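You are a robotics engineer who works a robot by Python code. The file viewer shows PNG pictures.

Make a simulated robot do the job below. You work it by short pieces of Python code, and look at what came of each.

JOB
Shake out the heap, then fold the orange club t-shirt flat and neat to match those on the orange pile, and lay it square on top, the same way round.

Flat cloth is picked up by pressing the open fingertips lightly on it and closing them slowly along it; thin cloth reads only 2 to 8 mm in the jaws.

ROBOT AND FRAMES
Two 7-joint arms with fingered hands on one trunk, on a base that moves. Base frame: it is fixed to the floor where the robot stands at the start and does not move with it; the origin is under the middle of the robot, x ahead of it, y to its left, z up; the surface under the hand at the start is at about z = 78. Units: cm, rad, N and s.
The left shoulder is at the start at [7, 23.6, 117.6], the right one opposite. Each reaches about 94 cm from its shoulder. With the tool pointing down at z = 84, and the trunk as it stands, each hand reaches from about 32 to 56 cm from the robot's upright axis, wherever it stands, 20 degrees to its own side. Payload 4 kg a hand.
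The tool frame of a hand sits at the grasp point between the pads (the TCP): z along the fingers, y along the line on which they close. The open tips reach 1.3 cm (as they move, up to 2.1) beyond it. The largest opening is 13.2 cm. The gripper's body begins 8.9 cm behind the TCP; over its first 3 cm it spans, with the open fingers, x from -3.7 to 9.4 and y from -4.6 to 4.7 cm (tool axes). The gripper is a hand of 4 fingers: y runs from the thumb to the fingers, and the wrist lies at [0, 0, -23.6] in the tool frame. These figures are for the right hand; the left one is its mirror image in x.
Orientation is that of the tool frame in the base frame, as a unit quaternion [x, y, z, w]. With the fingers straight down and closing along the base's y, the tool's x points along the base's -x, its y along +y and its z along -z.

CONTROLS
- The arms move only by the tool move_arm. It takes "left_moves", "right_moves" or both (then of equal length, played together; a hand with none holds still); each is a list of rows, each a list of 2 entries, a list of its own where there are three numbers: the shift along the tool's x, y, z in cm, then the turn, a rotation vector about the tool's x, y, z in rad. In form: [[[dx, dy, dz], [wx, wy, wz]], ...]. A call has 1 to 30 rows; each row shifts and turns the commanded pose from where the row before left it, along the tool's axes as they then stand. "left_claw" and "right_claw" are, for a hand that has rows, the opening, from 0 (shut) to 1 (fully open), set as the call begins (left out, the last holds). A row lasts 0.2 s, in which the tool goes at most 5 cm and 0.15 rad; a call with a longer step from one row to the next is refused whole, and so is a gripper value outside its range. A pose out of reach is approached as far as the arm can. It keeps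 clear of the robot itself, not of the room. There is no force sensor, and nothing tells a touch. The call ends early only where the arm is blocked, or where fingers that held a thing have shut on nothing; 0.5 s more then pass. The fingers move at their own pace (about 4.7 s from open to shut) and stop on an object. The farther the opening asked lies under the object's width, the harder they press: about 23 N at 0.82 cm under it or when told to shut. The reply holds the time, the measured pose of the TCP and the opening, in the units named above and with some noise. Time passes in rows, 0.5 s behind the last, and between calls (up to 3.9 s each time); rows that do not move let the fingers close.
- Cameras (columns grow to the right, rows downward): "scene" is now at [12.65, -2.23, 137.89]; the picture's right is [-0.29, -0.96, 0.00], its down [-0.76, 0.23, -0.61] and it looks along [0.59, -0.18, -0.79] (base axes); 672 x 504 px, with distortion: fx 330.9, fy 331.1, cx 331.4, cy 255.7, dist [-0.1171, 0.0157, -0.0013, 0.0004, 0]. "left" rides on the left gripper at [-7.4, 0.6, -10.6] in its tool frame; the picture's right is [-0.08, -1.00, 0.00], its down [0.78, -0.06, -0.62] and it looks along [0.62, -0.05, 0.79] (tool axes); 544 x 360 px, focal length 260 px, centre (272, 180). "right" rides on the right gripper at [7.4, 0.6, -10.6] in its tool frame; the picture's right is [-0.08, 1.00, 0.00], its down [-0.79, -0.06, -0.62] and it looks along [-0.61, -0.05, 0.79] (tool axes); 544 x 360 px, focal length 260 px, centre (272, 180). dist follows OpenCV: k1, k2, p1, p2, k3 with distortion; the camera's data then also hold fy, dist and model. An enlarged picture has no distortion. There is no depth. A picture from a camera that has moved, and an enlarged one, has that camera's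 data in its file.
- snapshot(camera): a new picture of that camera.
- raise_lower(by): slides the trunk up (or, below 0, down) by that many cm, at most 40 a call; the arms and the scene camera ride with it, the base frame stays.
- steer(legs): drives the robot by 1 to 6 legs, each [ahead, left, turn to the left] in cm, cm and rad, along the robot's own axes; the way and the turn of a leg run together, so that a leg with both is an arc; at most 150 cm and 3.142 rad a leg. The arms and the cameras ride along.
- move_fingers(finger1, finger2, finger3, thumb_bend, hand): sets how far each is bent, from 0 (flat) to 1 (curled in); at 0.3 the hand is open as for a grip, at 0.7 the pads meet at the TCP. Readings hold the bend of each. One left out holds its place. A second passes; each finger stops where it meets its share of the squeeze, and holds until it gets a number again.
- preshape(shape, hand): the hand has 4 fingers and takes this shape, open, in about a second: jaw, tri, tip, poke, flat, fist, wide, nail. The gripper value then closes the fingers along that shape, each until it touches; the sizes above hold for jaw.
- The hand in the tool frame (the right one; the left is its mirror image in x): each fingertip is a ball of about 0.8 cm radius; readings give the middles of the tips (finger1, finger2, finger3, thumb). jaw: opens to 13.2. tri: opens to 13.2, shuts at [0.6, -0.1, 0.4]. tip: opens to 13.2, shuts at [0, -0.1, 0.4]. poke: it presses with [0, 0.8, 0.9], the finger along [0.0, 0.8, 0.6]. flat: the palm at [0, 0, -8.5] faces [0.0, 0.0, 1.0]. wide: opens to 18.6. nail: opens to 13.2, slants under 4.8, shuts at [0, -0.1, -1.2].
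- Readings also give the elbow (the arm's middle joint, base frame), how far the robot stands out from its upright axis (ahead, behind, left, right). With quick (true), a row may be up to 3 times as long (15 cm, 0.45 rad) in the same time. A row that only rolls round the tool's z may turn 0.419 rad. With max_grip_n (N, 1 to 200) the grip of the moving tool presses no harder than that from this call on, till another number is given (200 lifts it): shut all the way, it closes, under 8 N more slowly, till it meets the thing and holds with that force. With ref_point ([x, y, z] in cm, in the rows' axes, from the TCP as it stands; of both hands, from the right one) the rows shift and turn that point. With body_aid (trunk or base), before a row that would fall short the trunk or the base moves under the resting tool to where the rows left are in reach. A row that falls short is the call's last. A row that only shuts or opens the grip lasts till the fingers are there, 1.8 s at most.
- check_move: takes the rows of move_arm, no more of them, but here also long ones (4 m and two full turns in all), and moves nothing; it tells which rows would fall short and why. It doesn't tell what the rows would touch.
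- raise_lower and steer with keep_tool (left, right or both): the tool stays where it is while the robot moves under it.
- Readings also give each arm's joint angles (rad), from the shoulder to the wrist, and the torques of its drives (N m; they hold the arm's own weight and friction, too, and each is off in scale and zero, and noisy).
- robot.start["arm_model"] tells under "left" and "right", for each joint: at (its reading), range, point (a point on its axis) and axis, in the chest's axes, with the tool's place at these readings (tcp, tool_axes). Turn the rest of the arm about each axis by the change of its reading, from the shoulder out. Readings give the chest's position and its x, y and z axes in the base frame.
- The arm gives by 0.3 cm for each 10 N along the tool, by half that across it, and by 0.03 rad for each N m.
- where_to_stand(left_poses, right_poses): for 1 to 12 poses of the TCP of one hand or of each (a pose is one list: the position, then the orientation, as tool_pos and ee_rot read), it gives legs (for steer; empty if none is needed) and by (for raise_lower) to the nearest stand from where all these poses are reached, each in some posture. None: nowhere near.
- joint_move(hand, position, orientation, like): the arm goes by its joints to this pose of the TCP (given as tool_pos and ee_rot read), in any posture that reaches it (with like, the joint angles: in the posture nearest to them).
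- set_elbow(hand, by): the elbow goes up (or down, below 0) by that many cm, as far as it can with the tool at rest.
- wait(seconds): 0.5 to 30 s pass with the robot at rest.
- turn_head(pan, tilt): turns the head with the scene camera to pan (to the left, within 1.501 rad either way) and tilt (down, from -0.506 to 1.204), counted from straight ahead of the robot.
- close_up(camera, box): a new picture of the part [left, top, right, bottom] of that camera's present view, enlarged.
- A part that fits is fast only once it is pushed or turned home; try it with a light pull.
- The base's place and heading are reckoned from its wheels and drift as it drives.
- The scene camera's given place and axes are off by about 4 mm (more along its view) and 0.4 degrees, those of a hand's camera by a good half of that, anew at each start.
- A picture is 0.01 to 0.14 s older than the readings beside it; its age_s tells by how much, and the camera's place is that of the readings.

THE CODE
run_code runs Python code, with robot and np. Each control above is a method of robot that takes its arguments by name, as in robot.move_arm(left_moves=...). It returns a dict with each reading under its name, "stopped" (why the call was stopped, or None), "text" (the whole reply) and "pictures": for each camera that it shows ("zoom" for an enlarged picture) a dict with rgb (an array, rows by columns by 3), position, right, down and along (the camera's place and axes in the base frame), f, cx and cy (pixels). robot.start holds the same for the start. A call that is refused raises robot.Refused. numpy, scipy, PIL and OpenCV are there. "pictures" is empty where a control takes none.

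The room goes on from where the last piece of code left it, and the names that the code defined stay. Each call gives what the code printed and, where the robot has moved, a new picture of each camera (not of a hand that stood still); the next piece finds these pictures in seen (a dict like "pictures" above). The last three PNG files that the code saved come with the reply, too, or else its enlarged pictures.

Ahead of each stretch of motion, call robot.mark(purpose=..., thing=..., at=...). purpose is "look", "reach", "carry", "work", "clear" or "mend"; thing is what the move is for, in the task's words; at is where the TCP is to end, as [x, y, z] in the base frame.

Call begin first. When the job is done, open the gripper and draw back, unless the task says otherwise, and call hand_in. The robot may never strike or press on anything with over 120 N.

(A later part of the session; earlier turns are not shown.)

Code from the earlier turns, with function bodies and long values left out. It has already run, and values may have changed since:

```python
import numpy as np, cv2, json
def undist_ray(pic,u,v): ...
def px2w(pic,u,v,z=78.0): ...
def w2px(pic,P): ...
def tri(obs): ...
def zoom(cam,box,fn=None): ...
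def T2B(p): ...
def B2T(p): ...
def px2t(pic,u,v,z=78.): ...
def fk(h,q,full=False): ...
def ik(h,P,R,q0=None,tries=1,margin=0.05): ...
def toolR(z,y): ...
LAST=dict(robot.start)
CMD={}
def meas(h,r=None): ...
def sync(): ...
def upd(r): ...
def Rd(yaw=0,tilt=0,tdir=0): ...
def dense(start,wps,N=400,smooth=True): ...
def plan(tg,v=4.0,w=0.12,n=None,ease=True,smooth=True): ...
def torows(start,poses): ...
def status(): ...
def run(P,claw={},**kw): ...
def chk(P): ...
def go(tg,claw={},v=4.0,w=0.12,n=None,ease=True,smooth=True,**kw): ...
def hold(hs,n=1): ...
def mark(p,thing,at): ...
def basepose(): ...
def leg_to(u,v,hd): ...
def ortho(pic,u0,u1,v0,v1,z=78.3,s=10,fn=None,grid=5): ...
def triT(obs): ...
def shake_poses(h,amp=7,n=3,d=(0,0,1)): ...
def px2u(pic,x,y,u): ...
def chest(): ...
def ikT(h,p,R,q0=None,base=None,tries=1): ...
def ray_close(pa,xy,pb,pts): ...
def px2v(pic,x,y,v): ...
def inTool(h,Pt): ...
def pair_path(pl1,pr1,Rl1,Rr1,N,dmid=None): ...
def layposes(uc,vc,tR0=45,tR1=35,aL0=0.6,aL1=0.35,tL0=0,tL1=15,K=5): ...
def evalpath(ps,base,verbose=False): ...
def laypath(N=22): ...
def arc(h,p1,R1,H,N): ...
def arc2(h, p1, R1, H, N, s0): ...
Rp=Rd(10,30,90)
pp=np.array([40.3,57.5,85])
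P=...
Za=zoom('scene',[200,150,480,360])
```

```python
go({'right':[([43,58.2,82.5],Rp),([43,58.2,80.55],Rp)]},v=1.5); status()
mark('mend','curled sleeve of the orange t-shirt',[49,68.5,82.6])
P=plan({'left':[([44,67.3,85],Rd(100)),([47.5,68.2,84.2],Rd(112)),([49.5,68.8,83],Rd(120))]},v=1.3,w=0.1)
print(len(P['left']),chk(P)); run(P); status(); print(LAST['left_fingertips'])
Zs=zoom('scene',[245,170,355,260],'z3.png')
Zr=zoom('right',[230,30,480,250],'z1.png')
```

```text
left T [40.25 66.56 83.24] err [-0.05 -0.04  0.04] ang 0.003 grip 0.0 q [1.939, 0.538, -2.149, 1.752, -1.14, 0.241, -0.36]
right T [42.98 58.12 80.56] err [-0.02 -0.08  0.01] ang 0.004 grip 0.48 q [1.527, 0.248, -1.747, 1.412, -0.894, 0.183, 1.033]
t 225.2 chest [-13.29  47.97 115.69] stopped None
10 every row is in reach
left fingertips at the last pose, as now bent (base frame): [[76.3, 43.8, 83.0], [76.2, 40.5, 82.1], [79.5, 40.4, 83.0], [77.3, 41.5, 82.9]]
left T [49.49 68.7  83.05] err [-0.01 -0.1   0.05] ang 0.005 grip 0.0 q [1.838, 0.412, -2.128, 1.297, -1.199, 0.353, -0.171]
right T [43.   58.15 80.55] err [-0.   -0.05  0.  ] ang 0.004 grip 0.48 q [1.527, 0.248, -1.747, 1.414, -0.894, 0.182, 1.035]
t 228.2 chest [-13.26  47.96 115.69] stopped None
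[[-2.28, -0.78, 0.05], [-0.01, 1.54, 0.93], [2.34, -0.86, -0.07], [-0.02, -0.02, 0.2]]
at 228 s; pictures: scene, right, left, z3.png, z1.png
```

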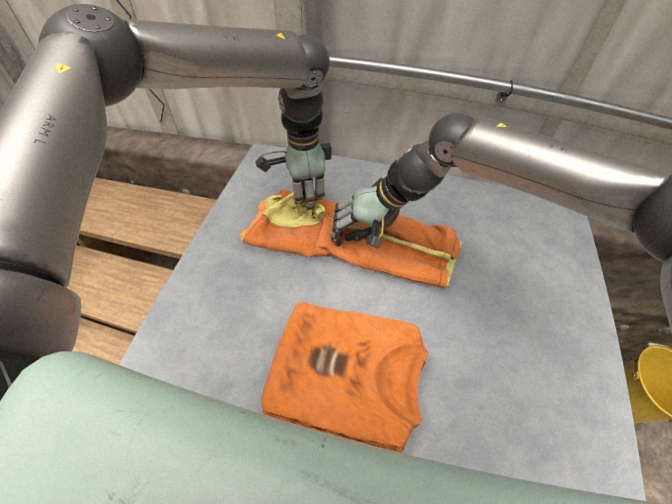

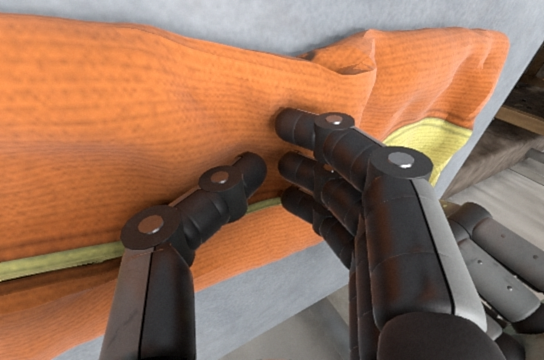

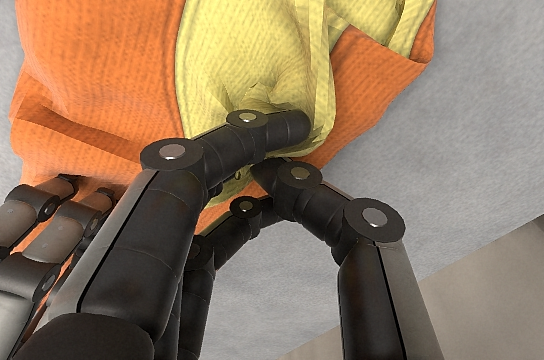

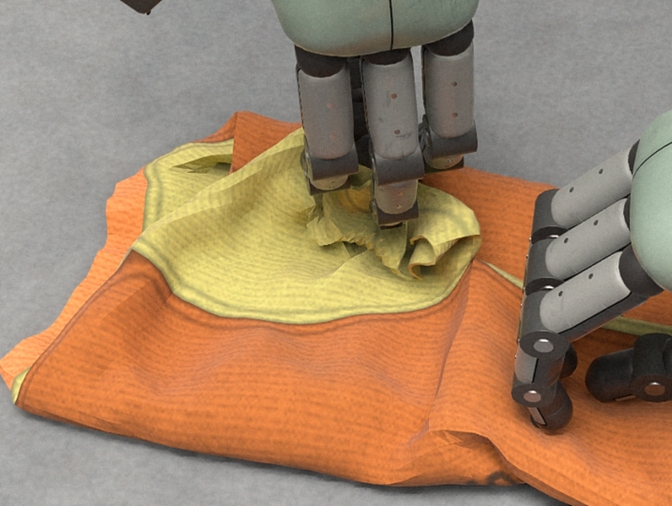

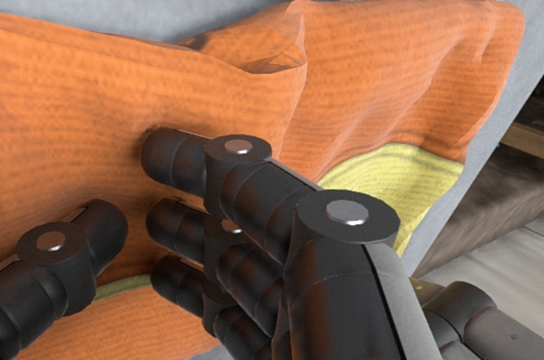

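```python
pl,Rl=CMD['left']
P={'left':[(pl,Rl)]*4+plan({'left':[(pl+[0,0,3],Rd(112)),([46,68,90],Rd(92))]},v=1.6)['left']}
run(P,claw={'left':0.5}); status()
Zs=zoom('scene',[255,180,345,250],'z3.png')
Zl=zoom('left',[170,0,370,200],'z1.png')
```

```text
left T [45.93 67.95 90.  ] err [-0.07 -0.05  0.  ] ang 0.003 grip 6.6 q [2.037, 0.464, -2.164, 1.52, -1.216, 0.426, -0.527]
right T [43.02 58.15 80.55] err [ 0.02 -0.05  0.  ] ang 0.004 grip 0.48 q [1.529, 0.248, -1.747, 1.412, -0.895, 0.183, 1.035]
t 231.9 chest [-13.25  47.96 115.57] stopped None
at 232 s; pictures: scene, left, z3.png, z1.png
```

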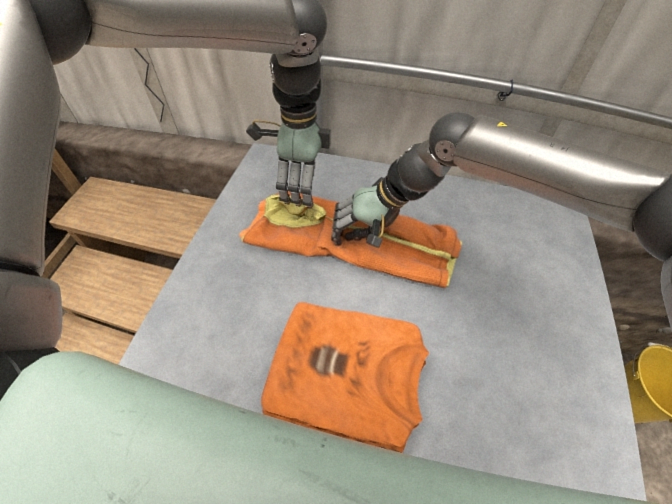

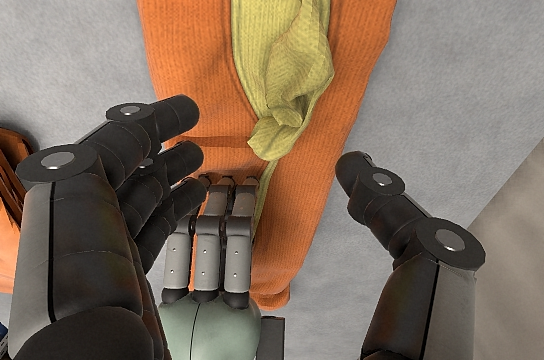

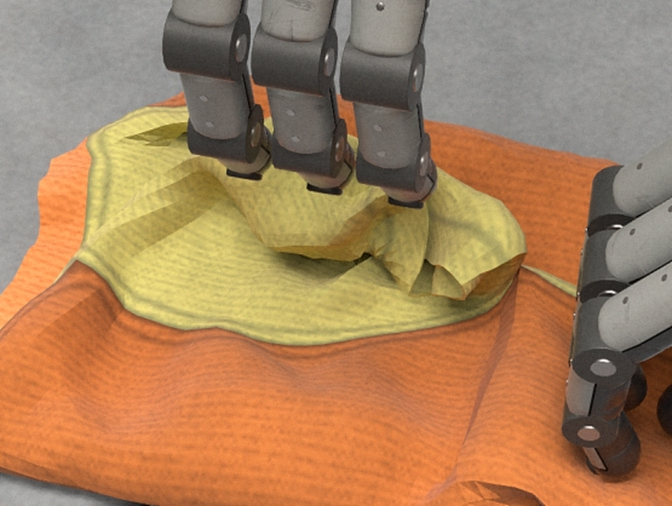

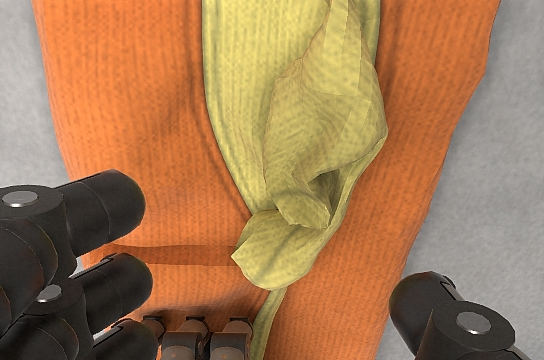

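```python
Zl=zoom('left',[240,85,330,165],'z1.png')
Zs=zoom('scene',[280,195,332,232],'z3.png')
```

```text
at 232 s; pictures: z1.png, z3.png
```

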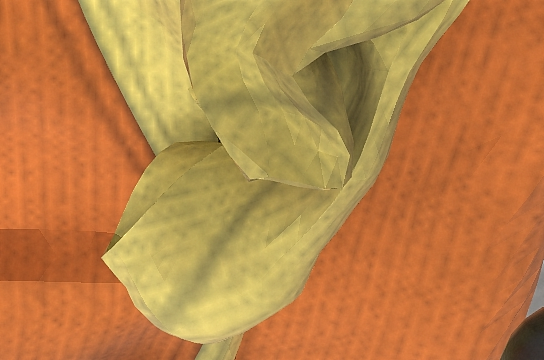

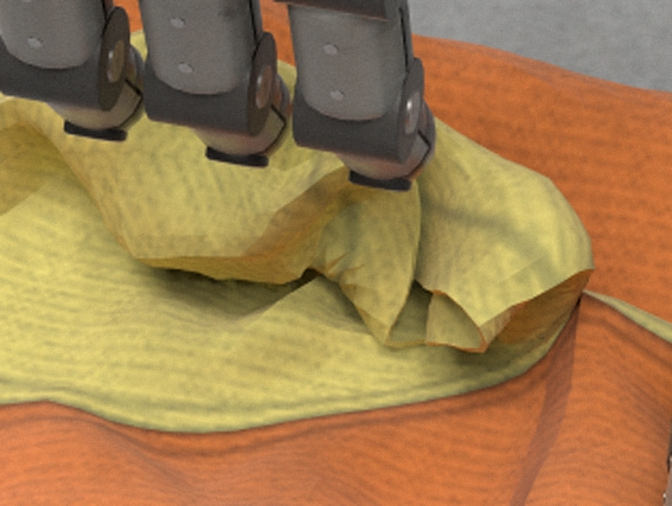

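```python
print('lower lobe tip',triT([(Zs,487,350),(Zl,103,257)]))
print('lower lobe loop',triT([(Zs,592,268),(Zl,215,343)]),triT([(Zs,560,190),(Zl,300,295)]))
print('stitch lower',triT([(Zs,520,240),(Zl,195,285)]),triT([(Zs,450,200),(Zl,250,205)]))
print('U bottom',triT([(Zs,388,345),(Zl,218,140)]))
print('U top',triT([(Zs,418,250),(Zl,250,180)]),triT([(Zs,420,200),(Zl,290,183)]))
for z in (81,82,82.5,83): print(z,'corner',px2t(Zl,343,187,z),w2px(Zs,T2B(px2t(Zl,343,187,z)))[0],'snag',px2t(Zs,325,272,z))
for z in (80,80.5): print('seam',px2t(Zs,200,428,z),px2t(Zs,420,400,z),px2t(Zs,582,292,z))
```

```text
lower lobe tip (array([44.24, 64.43, 81.73]), array([0.14, 0.14]))
lower lobe loop (array([46.39, 63.07, 82.02]), array([0.25, 0.25])) (array([47.93, 64.16, 81.98]), array([0.11, 0.11]))
stitch lower (array([46.01, 64.41, 82.53]), array([0.02, 0.02])) (array([46.82, 65.94, 82.27]), array([0.01, 0.01]))
U bottom (array([45.89, 66.44, 79.84]), array([0.56, 0.56]))
U top (array([46.62, 66.24, 81.4 ]), array([0.31, 0.31])) (array([47.31, 66.44, 81.86]), array([0.25, 0.25]))
81 corner [48.58 65.85 81.  ] [484.55 180.95] snag [45.76 67.97 81.  ]
82 corner [48.4  66.33 82.  ] [453.6  143.76] snag [44.9  67.64 82.  ]
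82.5 corner [48.31 66.57 82.5 ] [437.86 124.85] snag [44.47 67.47 82.5 ]
83 corner [48.22 66.81 83.  ] [421.93 105.71] snag [44.04 67.3  83.  ]
seam [42.57 69.34 80.  ] [44.15 65.8  80.  ] [47.3  63.71 80.  ]
seam [42.18 69.16 80.5 ] [43.74 65.66 80.5 ] [46.87 63.59 80.5 ]
at 232 s; pictures: none, as the robot has not moved
```

```python
pg=np.array([47.3,67.1,83.1]); Rg=Rd(88)
mark('mend','caught sleeve of the orange t-shirt',pg)
P=plan({'left':[(pg+[0,0.2,3.2],Rg),(pg,Rg)]},v=1.2)
print(len(P['left']),chk(P)); run(P,claw={'left':0.2}); status()
Zl=zoom('left',[200,70,360,230],'z1.png')
Zs=zoom('scene',[270,175,345,240],'z3.png')
```

```text
8 every row is in reach
left fingertips at the last pose, as now bent (base frame): [[71.0, 40.9, 82.6], [71.5, 38.6, 82.6], [71.9, 36.4, 82.6], [79.7, 40.2, 82.7]]
left T [47.27 67.05 83.06] err [-0.03 -0.05 -0.04] ang 0.003 grip 2.72 q [1.901, 0.412, -2.194, 1.433, -1.124, 0.36, -0.599]
right T [43.   58.15 80.55] err [-0.   -0.05  0.  ] ang 0.004 grip 0.48 q [1.529, 0.248, -1.745, 1.414, -0.895, 0.183, 1.035]
t 233.9 chest [-13.24  47.94 115.57] stopped None
at 234 s; pictures: scene, left, z1.png, z3.png
```

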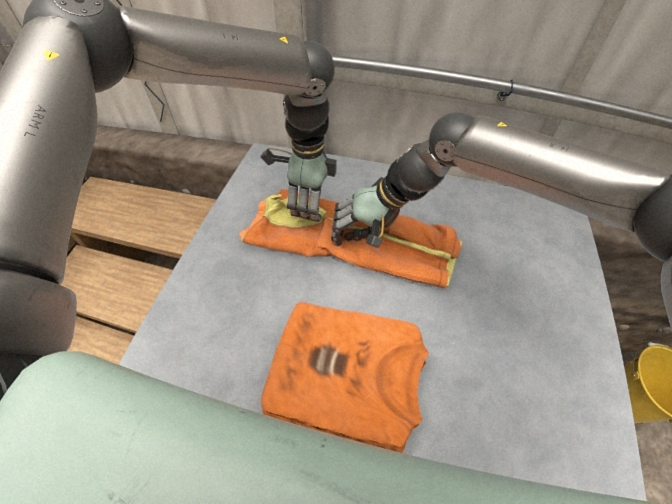

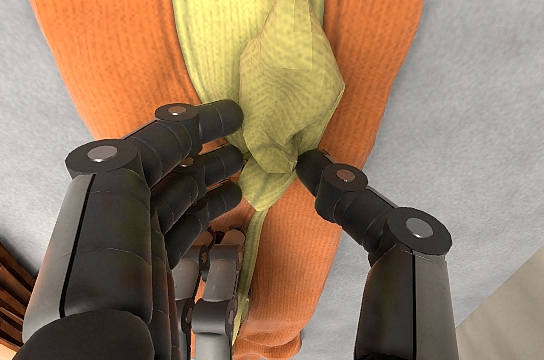

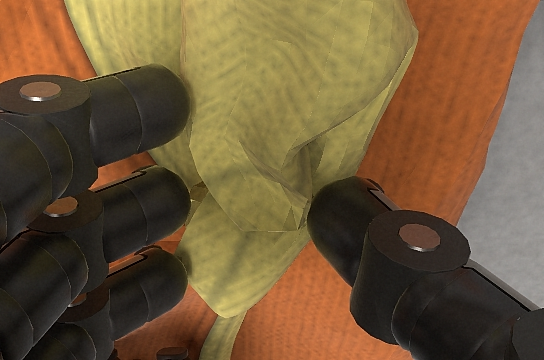

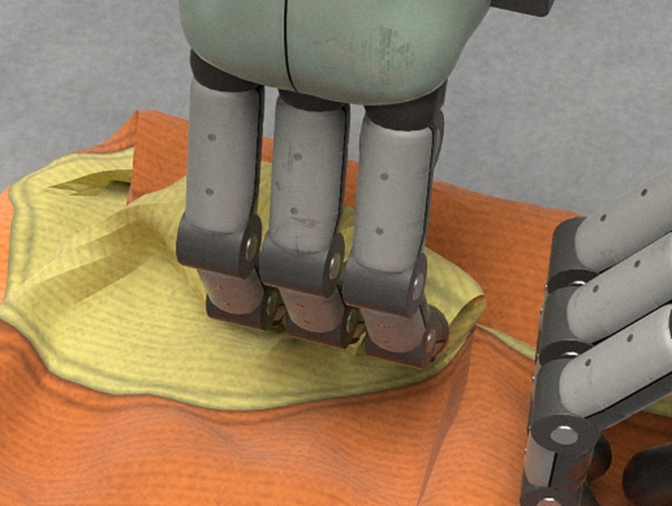

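```python
for z in (81,82,82.5,83,83.5): print(z,'corner',px2t(Zl,303,228,z),'U top',px2t(Zl,236,226,z))
```

```text
81 corner [48.65 65.24 81.  ] U top [46.86 65.22 81.  ]
82 corner [48.52 65.96 82.  ] U top [46.86 65.95 82.  ]
82.5 corner [48.45 66.33 82.5 ] U top [46.87 66.32 82.5 ]
83 corner [48.38 66.69 83.  ] U top [46.87 66.68 83.  ]
83.5 corner [48.31 67.06 83.5 ] U top [46.87 67.04 83.5 ]
at 234 s; pictures: none, as the robot has not moved
```

```python
p,R=CMD['left']
run({'left':[(p+[0,0.3,0.1],R)]+[(p+[0,0.55,0.15],R)]*9},claw={'left':0.0}); print(LAST['left_fingertips'])
pl,Rl=CMD['left']
Rp2=Rd(10,30,80)
print(ikT('right',[38.6,67.5,80.4],Rp2))
P=plan({'left':[(pl+[0,0,0.5],Rd(88,6,180)),(pl+[0.2,0,0.8],Rd(88,12,180)),(pl+[0.3,0,0.8],Rd(88,12,180))],'right':[([41.5,59,83.8],Rp),([38.8,66,84],Rp2),([38.8,68,82.5],Rp2)]},v=1.6)
print(chk(P)); run(P); status()
Zs=zoom('scene',[245,170,355,260],'z3.png')
```

```text
[[-2.29, -0.93, -0.07], [0.01, 1.24, 0.79], [2.23, -0.75, 0.04], [0.03, 0.16, 0.03]]
(np.float64(6.979213670726643e-06), array([ 1.5 ,  0.06, -1.73,  1.45, -0.87, -0.04,  1.19]))
every row is in reach
left fingertips at the last pose, as now bent (base frame): [[76.1, 42.4, 83.9], [74.2, 39.7, 83.5], [76.9, 37.9, 83.9], [75.6, 40.0, 84.1]]
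right fingertips at the last pose, as now bent (base frame): [[64.6, 38.7, 82.2], [66.7, 39.5, 82.6], [68.8, 40.3, 83.0], [67.5, 37.7, 81.6]]
left T [47.55 67.6  84.08] err [-0.05 -0.05  0.03] ang 0.005 grip 0.0 q [1.868, 0.234, -2.299, 1.091, -1.267, 0.703, -0.826]
right T [38.72 67.97 82.54] err [-0.08 -0.03  0.04] ang 0.005 grip 0.48 q [1.553, 0.056, -1.716, 1.461, -0.901, -0.009, 1.232]
t 239.6 chest [-13.25  47.97 115.27] stopped None
at 240 s; pictures: scene, right, left, z3.png
```

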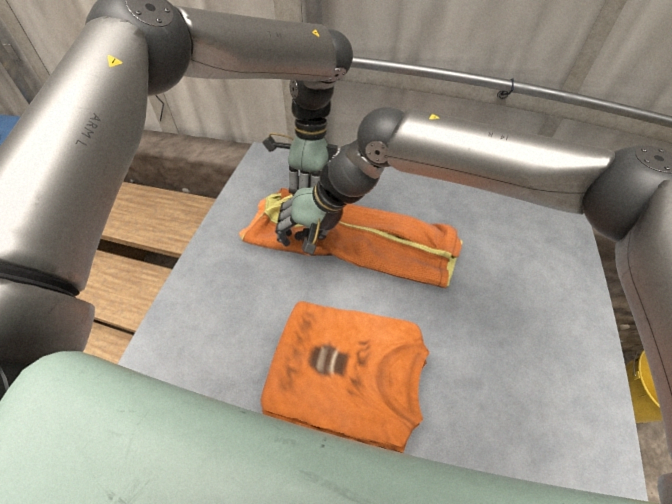

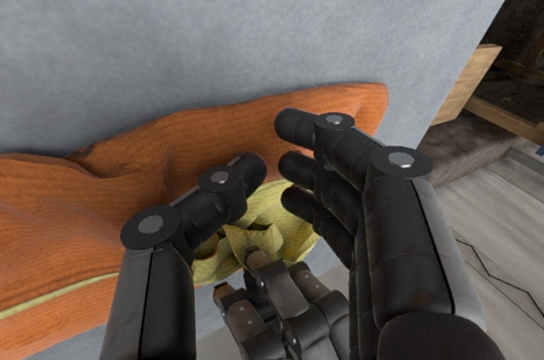

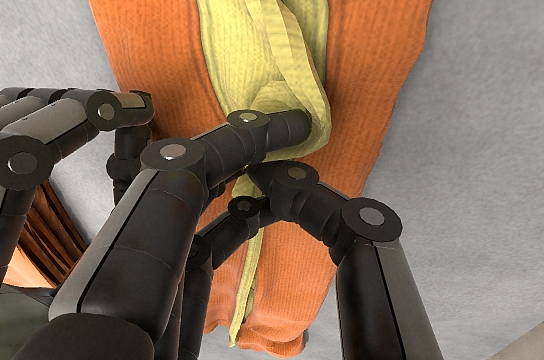

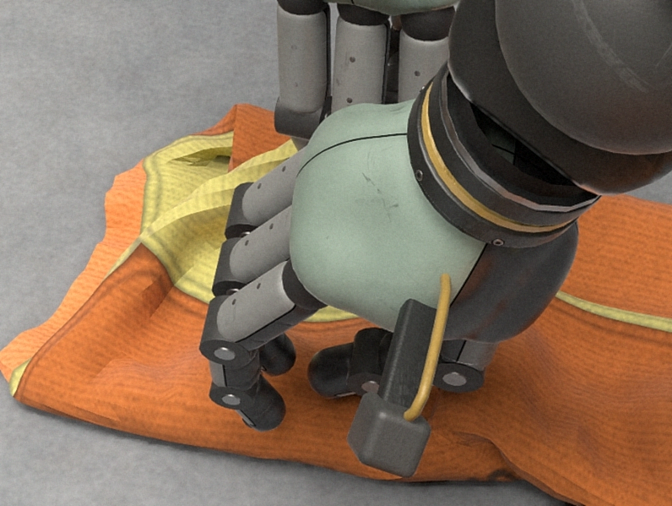

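```python
go({'right':[([39.6,68.2,80.25],Rp2)]},n=4); status(); print(LAST['right_fingertips'])
Zr=zoom('right',[170,150,350,310],'z1.png')
```

```text
left T [47.54 67.6  84.09] err [-0.06 -0.05  0.04] ang 0.005 grip 0.0 q [1.868, 0.234, -2.299, 1.091, -1.267, 0.703, -0.824]
right T [39.63 68.14 80.34] err [ 0.03 -0.06  0.09] ang 0.004 grip 0.48 q [1.517, 0.038, -1.74, 1.405, -0.867, -0.014, 1.185]
t 240.9 chest [-13.27  47.95 115.27] stopped None
[[2.3, 0.97, 0.57], [-0.02, 1.02, 0.51], [-2.27, 1.09, 0.54], [0.1, -1.15, 0.27]]
at 241 s; pictures: scene, right, z1.png
```

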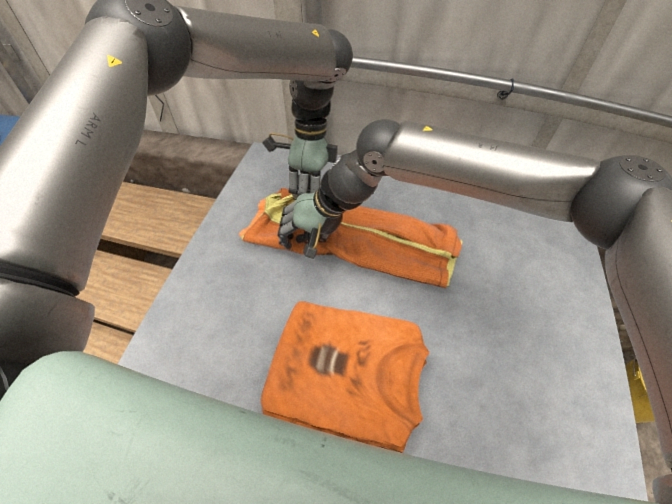

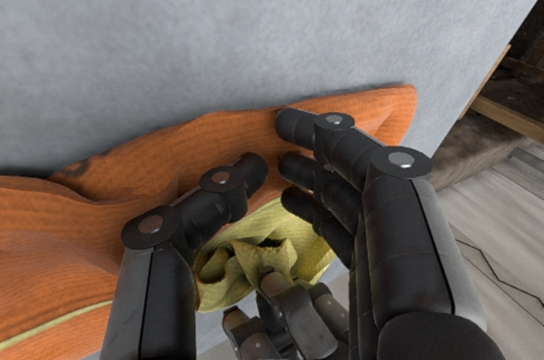

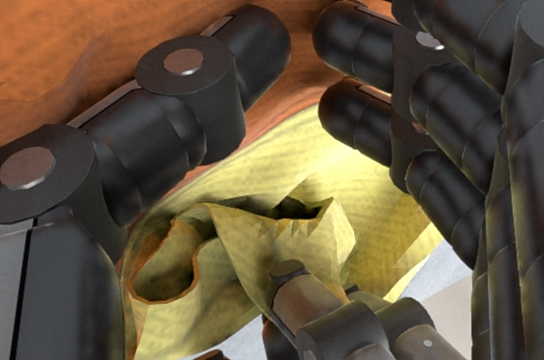

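```python
pr,Rr=CMD['right']; pl,Rl=CMD['left']
go({'right':[(pr+[0,0,-0.3],Rr)]},n=2,ease=False); status()
go({'left':[(pl+[3.0,0.7,0.8],Rl)]},n=6); status(); print(LAST['left_fingertips'],LAST['right_fingertips'])
Zr=zoom('right',[170,170,350,330],'z1.png')
```

```text
left T [47.53 67.57 84.09] err [-0.07 -0.08  0.04] ang 0.005 grip 0.0 q [1.868, 0.234, -2.3, 1.089, -1.267, 0.705, -0.826]
right T [39.64 68.17 80.14] err [ 0.04 -0.03  0.19] ang 0.004 grip 0.48 q [1.513, 0.037, -1.744, 1.4, -0.866, -0.017, 1.182]
t 241.8 chest [-13.3   47.93 115.27] stopped None
left T [50.52 68.23 84.94] err [-0.08 -0.12  0.09] ang 0.005 grip 0.0 q [1.836, 0.113, -2.431, 0.85, -1.281, 0.869, -0.953]
right T [39.61 68.23 80.23] err [0.01 0.03 0.28] ang 0.004 grip 0.48 q [1.515, 0.035, -1.742, 1.401, -0.866, -0.017, 1.183]
t 243.5 chest [-13.31  47.93 115.27] stopped None
[[-2.34, -0.75, 0.1], [-0.01, 1.47, 0.87], [2.23, -0.75, 0.04], [0.02, 0.13, 0.03]] [[2.3, 0.97, 0.57], [-0.02, 1.02, 0.51], [-2.27, 1.09, 0.54], [0.01, -1.22, 0.37]]
at 244 s; pictures: scene, left, z1.png
```

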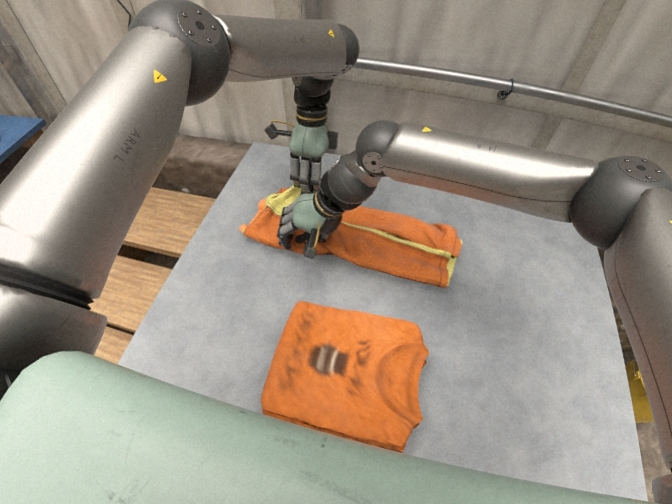

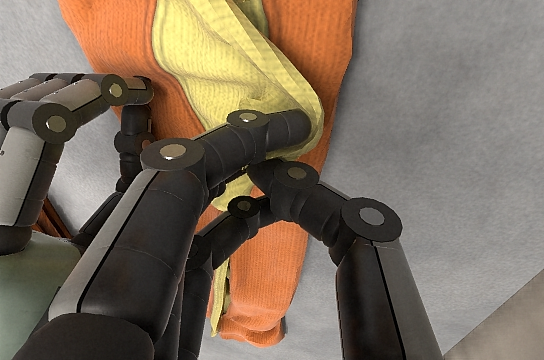

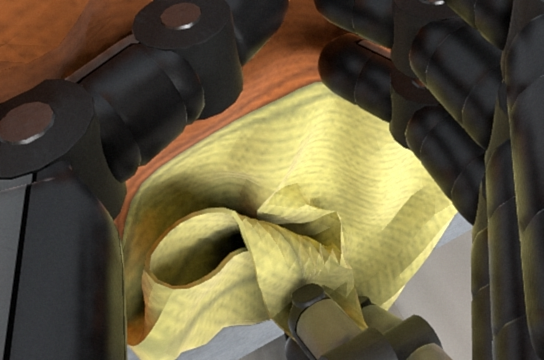

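```python
pl,Rl=CMD['left']
go({'left':[(pl+[2.5,0.8,0.8],Rd(88,4,180))]},n=6); status(); print(LAST['left_fingertips'],LAST['right_fingertips'])
Zr=zoom('right',[170,180,350,360],'z1.png')
Zl=zoom('left',[150,20,370,230],'z2.png')
```

```text
left T [53.03 69.05 85.7 ] err [-0.07 -0.1   0.05] ang 0.004 grip 0.0 q [1.873, 0.213, -2.321, 0.97, -1.208, 0.663, -0.866]
right T [39.61 68.24 80.23] err [0.01 0.04 0.28] ang 0.004 grip 0.54 q [1.513, 0.037, -1.742, 1.401, -0.866, -0.016, 1.182]
t 245.2 chest [-13.33  47.96 115.27] stopped None
[[-2.37, -0.93, 0.01], [-0.01, 1.47, 0.87], [2.23, -0.75, 0.04], [0.02, 0.13, 0.03]] [[2.3, 0.97, 0.57], [-0.02, 1.02, 0.51], [-2.27, 1.09, 0.54], [-0.03, -1.11, 0.34]]
at 245 s; pictures: scene, left, z1.png, z2.png
```

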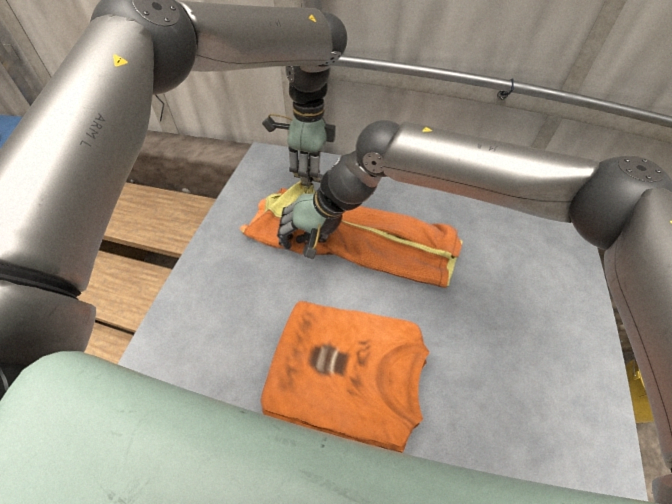

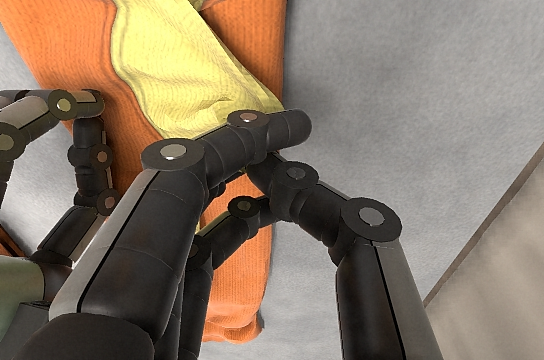

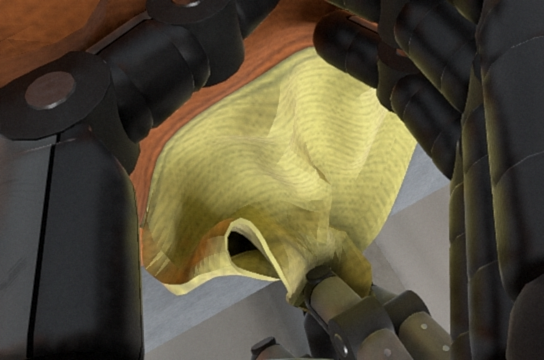

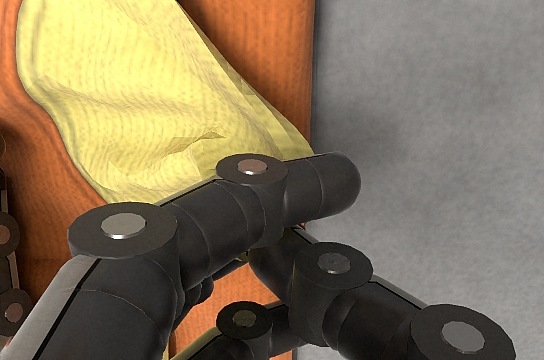

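```python
pl,Rl=CMD['left']; pr,Rr=CMD['right']
mark('mend','near side fold of the orange t-shirt',[49.3,71,82.8])
P=plan({'left':[(pl+[-1.5,0.5,0.3],Rl),([50.5,70,87],Rd(95)),([49,70.5,88.5],Rd(100))],'right':[(pr+[0,0,3],Rr),([37,56,87],Rd(30,20,85)),([38,42,88],Rd(70,5,90))]},v=3.0)
print(len(P['left']),chk(P)); run(P,claw={'right':0.25})
P=plan({'left':[([43,71,91],Rd(105)),([46.5,71,87.5],Rd(108)),([49.0,71,82.8],Rd(110))]},v=1.8)
print(len(P['left']),chk(P)); run(P); status()
Za=zoom('scene',[200,150,480,360],'z1.png')
ortho(Za,25,62,25,88,z=79.6,s=12,fn='z2.png')
Zs=zoom('scene',[235,170,345,260],'z3.png')
```

```text
14 every row is in reach
left fingertips at the last pose, as now bent (base frame): [[76.4, 45.5, 88.5], [75.1, 42.5, 87.6], [78.0, 41.3, 88.5], [76.2, 43.0, 88.5]]
right fingertips at the last pose, as now bent (base frame): [[70.7, 10.8, 87.4], [70.9, 13.1, 87.6], [71.2, 15.3, 87.8], [73.2, 12.8, 87.7]]
12 every row is in reach
left fingertips at the last pose, as now bent (base frame): [[75.8, 46.0, 82.8], [75.1, 42.8, 81.9], [78.2, 42.1, 82.8], [76.2, 43.4, 82.8]]
left T [48.89 70.91 82.77] err [-0.11 -0.09 -0.03] ang 0.005 grip 0.0 q [1.859, 0.464, -2.157, 1.344, -1.176, 0.344, -0.349]
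right T [37.94 42.   88.08] err [-0.06 -0.    0.08] ang 0.007 grip 3.26 q [1.941, 0.37, -1.953, 1.772, -1.178, 0.304, 0.187]
t 251.4 chest [-13.31  47.93 115.53] stopped None
at 251 s; pictures: scene, right, left, z1.png, z2.png, z3.png
```

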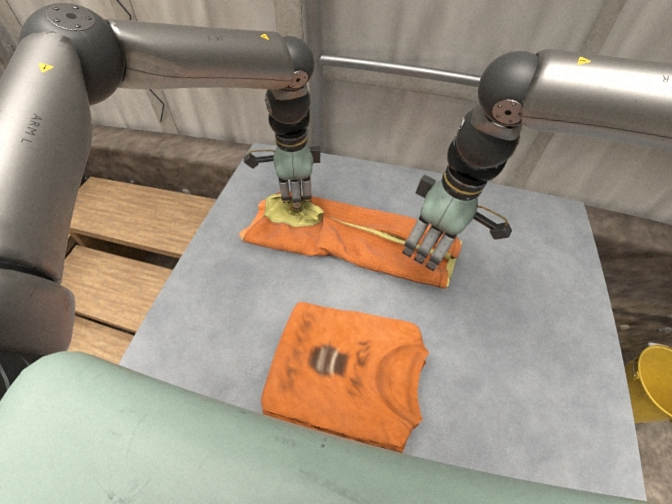

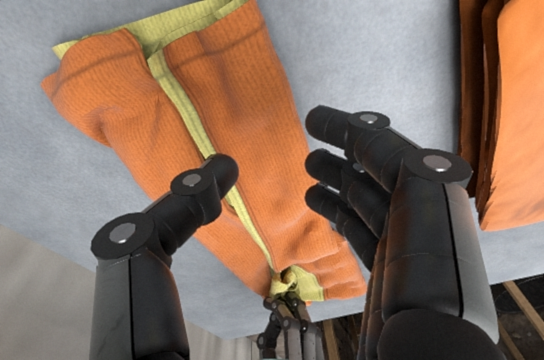

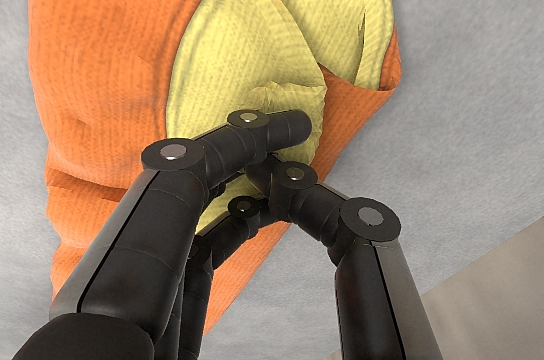

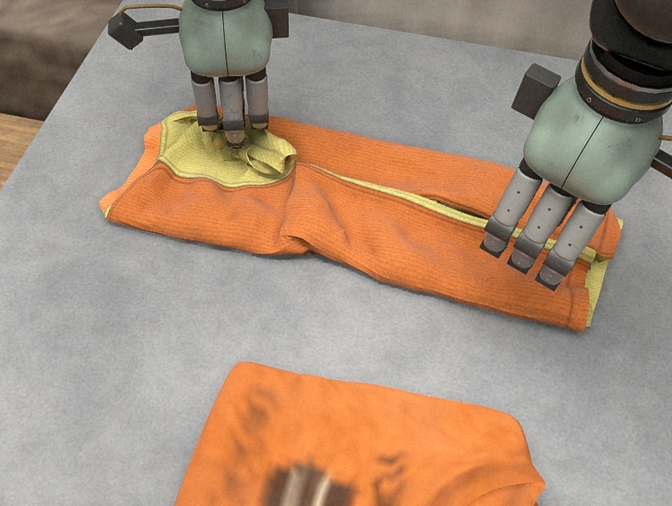

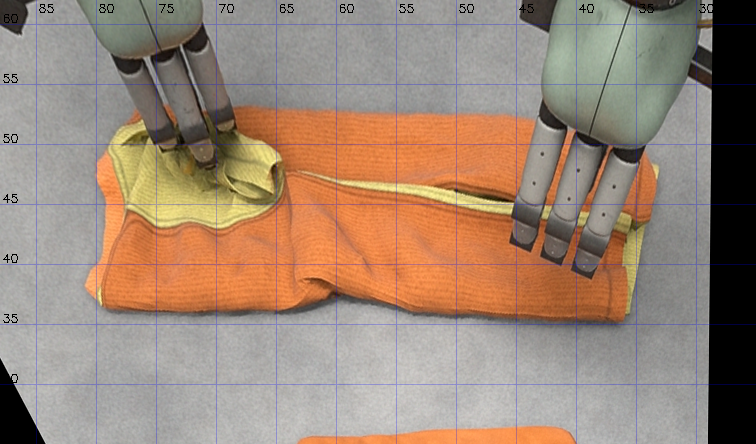

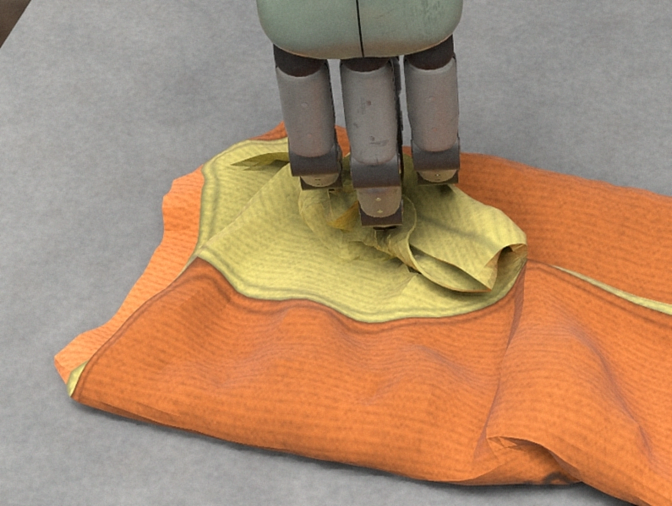

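```python
mark('mend','near side fold of the orange t-shirt',[38,71.3,93])
P=plan({'left':[([46,71,88],Rd(118)),([41.5,71.2,91.5],Rd(124)),([38,71.3,93],Rd(128))],'right':[([39.3,40,83],Rd(85)),([39.5,39.5,80.6],Rd(90)),([39.5,39.5,80.6],Rd(90))]},v=2.0)
print(len(P['left']),chk(P)); run(P); status()
Za=zoom('scene',[200,150,480,360],'z1.png')
Zr=zoom('right',[170,180,400,360],'z2.png')
Zs=zoom('scene',[225,170,345,270],'z3.png')
```

```text
10 every row is in reach
left fingertips at the last pose, as now bent (base frame): [[64.3, 43.6, 93.0], [64.6, 40.3, 92.1], [67.8, 40.6, 93.0], [65.3, 41.2, 93.0]]
right fingertips at the last pose, as now bent (base frame): [[72.1, 8.0, 80.2], [71.7, 10.2, 80.1], [71.2, 12.5, 80.1], [76.7, 11.4, 80.3]]
left T [37.84 71.23 93.02] err [-0.16 -0.07  0.02] ang 0.001 grip 0.0 q [2.183, 0.682, -2.15, 1.88, -1.269, 0.387, 0.211]
right T [39.47 39.47 80.66] err [-0.03 -0.03  0.06] ang 0.006 grip 3.26 q [1.857, 0.3, -2.098, 1.674, -1.11, 0.227, -0.213]
t 253.9 chest [-13.35  47.93 115.54] stopped None
at 254 s; pictures: scene, right, left, z1.png, z2.png, z3.png
```

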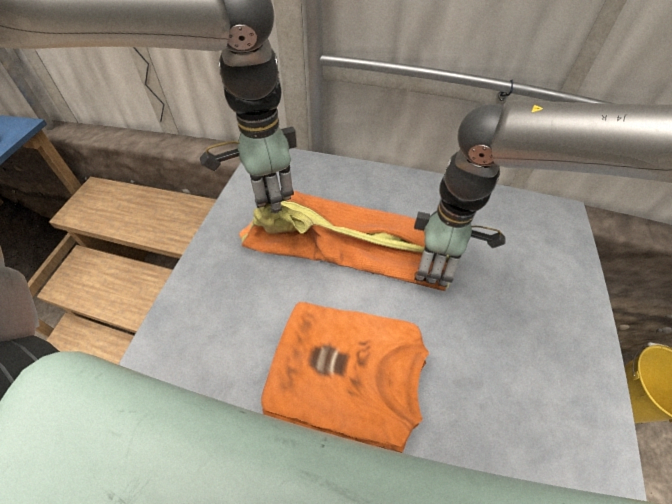

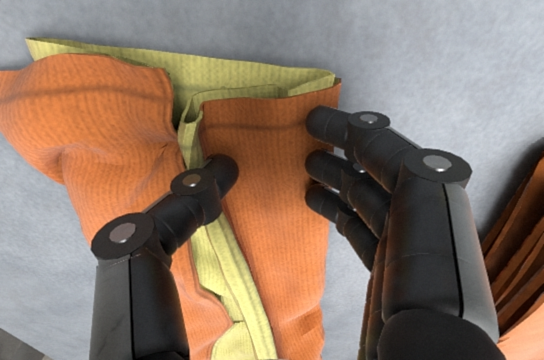

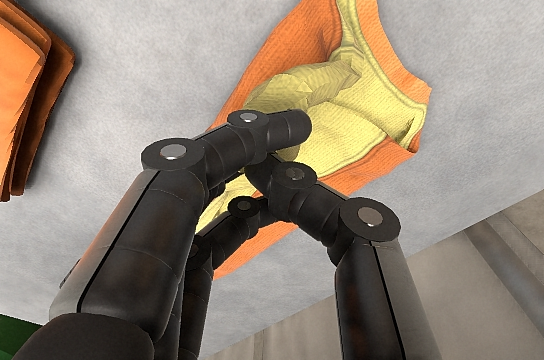

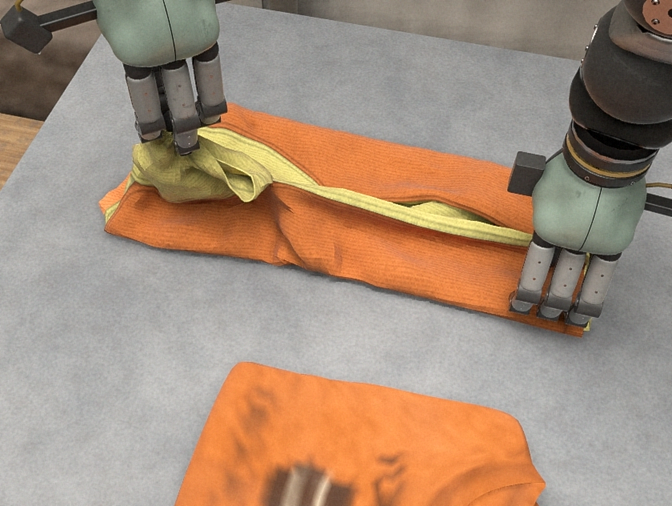

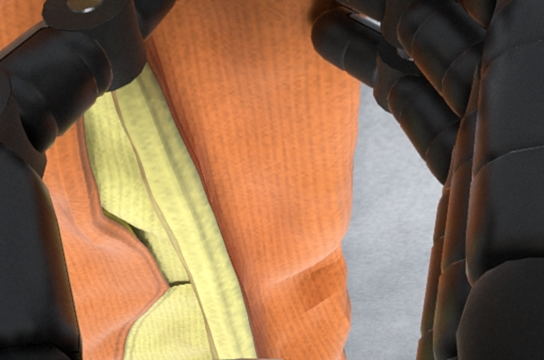

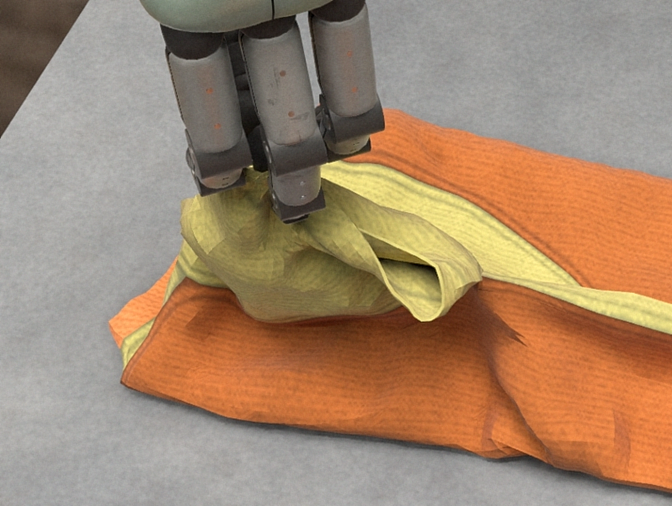

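```python
status()
mark('mend','near sleeve of the orange t-shirt',[49.0,70.3,82.6])
P=plan({'left':[([43,70.9,90.6],Rd(136)),([47.2,70.5,86.3],Rd(144)),([48.8,70.3,82.6],Rd(148))]},v=1.8)
print(len(P['left']),chk(P)); run(P); status()
Za=zoom('scene',[200,150,480,360],'z1.png')
ortho(Za,25,62,25,88,z=79.6,s=12,fn='z2.png')
Zs=zoom('scene',[235,170,345,260],'z3.png')
```

```text
left T [37.84 71.23 93.02] err [-0.16 -0.07  0.02] ang 0.001 grip 0.0 q [2.183, 0.682, -2.15, 1.88, -1.269, 0.387, 0.211]
right T [39.47 39.47 80.66] err [-0.03 -0.03  0.06] ang 0.006 grip 3.26 q [1.857, 0.3, -2.098, 1.674, -1.11, 0.227, -0.213]
t 253.9 chest [-13.35  47.93 115.54] stopped None
11 every row is in reach
left fingertips at the last pose, as now bent (base frame): [[74.4, 44.4, 82.6], [75.8, 41.5, 81.7], [78.7, 42.8, 82.6], [76.2, 42.6, 82.6]]
left T [48.74 70.25 82.62] err [-0.06 -0.05  0.02] ang 0.003 grip 0.0 q [1.873, 0.445, -2.194, 1.36, -1.143, 0.361, 0.344]
right T [39.47 39.47 80.67] err [-0.03 -0.03  0.07] ang 0.005 grip 3.26 q [1.857, 0.302, -2.098, 1.676, -1.11, 0.225, -0.211]
t 256.6 chest [-13.29  47.93 115.61] stopped None
at 257 s; pictures: scene, left, z1.png, z2.png, z3.png
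```

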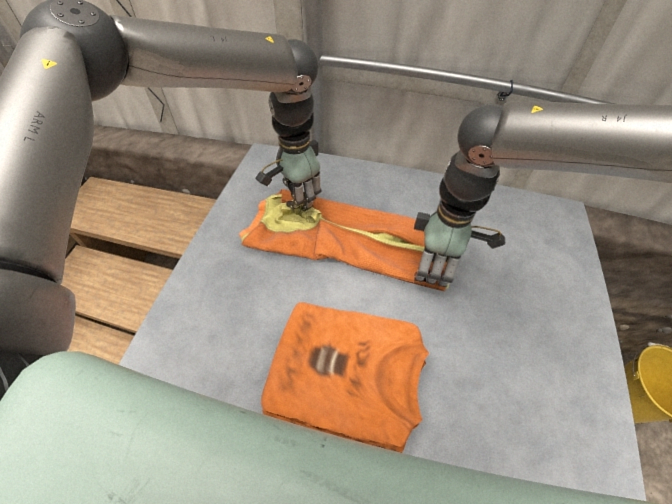

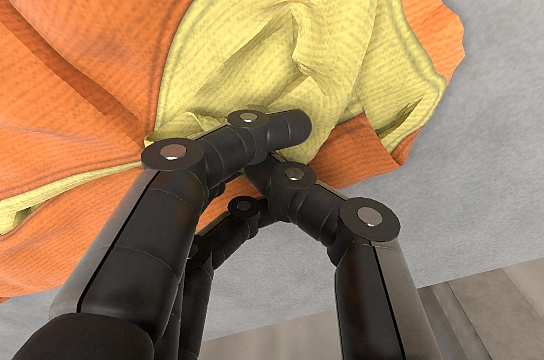

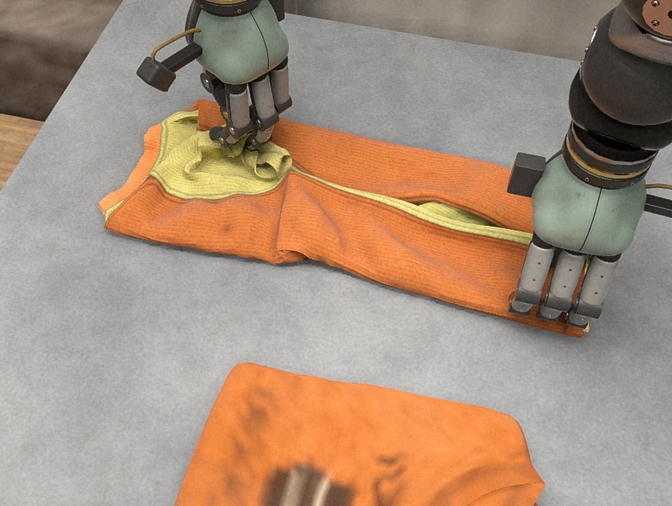

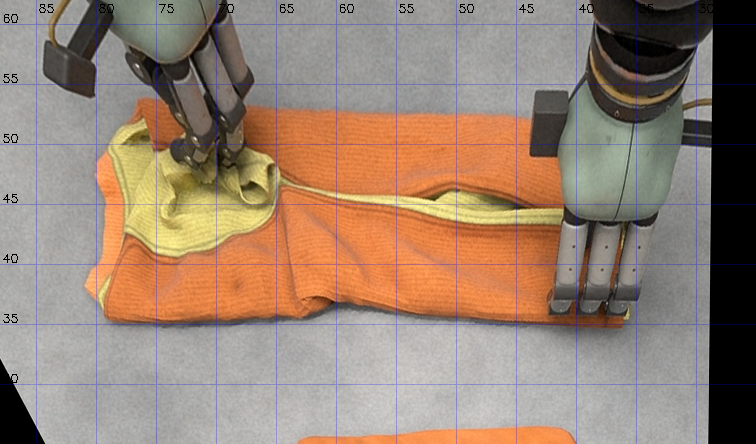

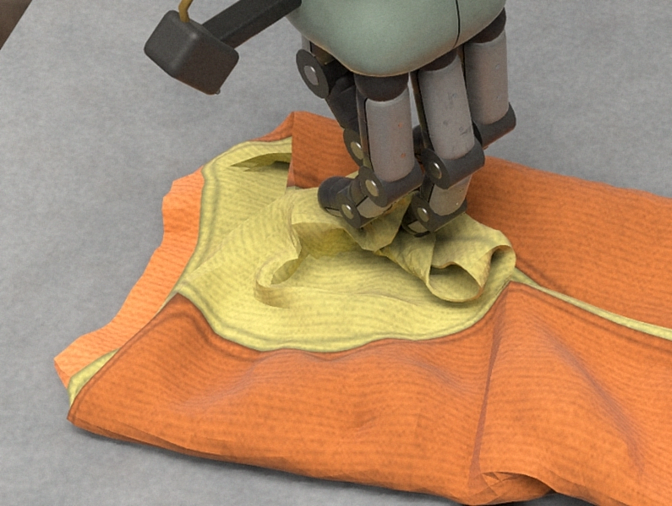

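```python
pl,Rl=CMD['left']
mark('clear','near sleeve of the orange t-shirt',[49,70,90])
P={'left':[(pl,Rl)]*4+plan({'left':[(pl+[1.5,0.5,2.5],Rd(140)),([50,71,90],Rd(110))]},v=1.7)['left']}
run(P,claw={'left':0.35}); status()
Za=zoom('scene',[200,150,480,360])
ortho(Za,25,62,25,88,z=79.6,s=12,fn='z2.png')
Zs=zoom('scene',[235,175,345,265],'z3.png')
```

```text
left T [49.89 70.94 90.03] err [-0.11 -0.06  0.03] ang 0.001 grip 4.62 q [2.021, 0.412, -2.251, 1.319, -1.192, 0.513, -0.354]
right T [39.48 39.46 80.67] err [-0.02 -0.04  0.07] ang 0.006 grip 3.26 q [1.855, 0.3, -2.098, 1.676, -1.108, 0.225, -0.213]
t 260.3 chest [-13.29  47.92 115.65] stopped None
at 260 s; pictures: scene, left, z2.png, z3.png
```

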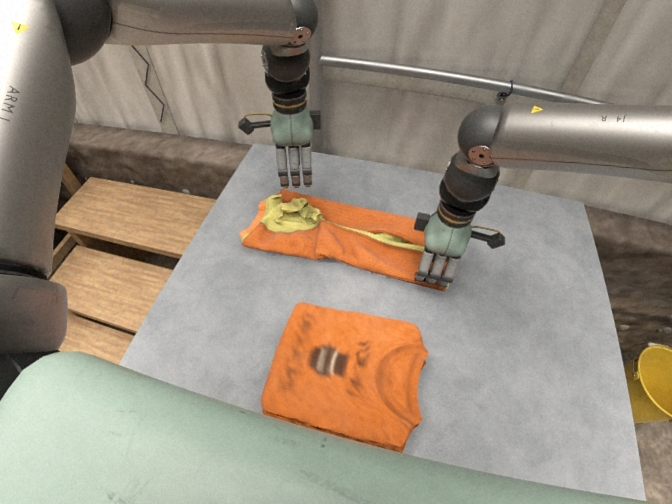

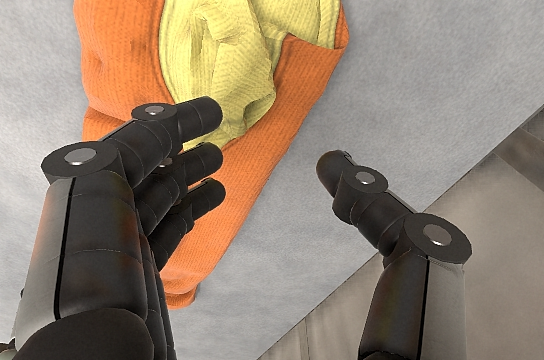

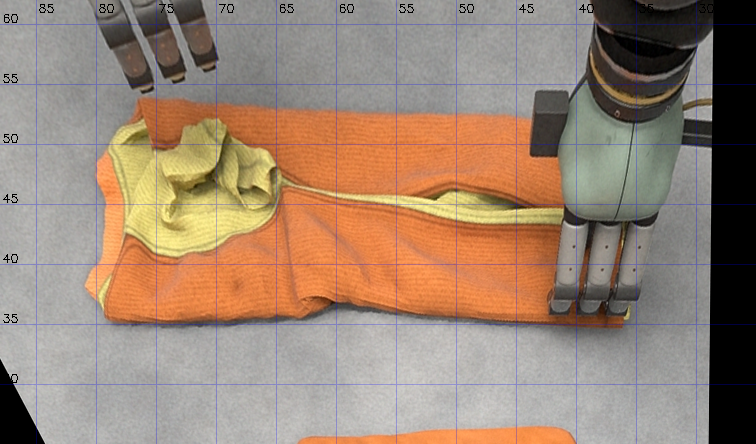

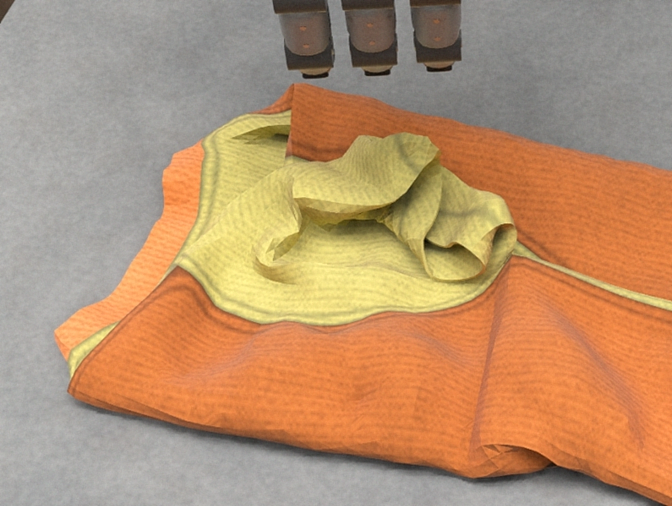

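```python
Zs=zoom('scene',[268,188,328,233],'z3.png')
Zl=zoom('left',[160,0,340,170],'z1.png')
```

```text
at 260 s; pictures: z3.png, z1.png
```

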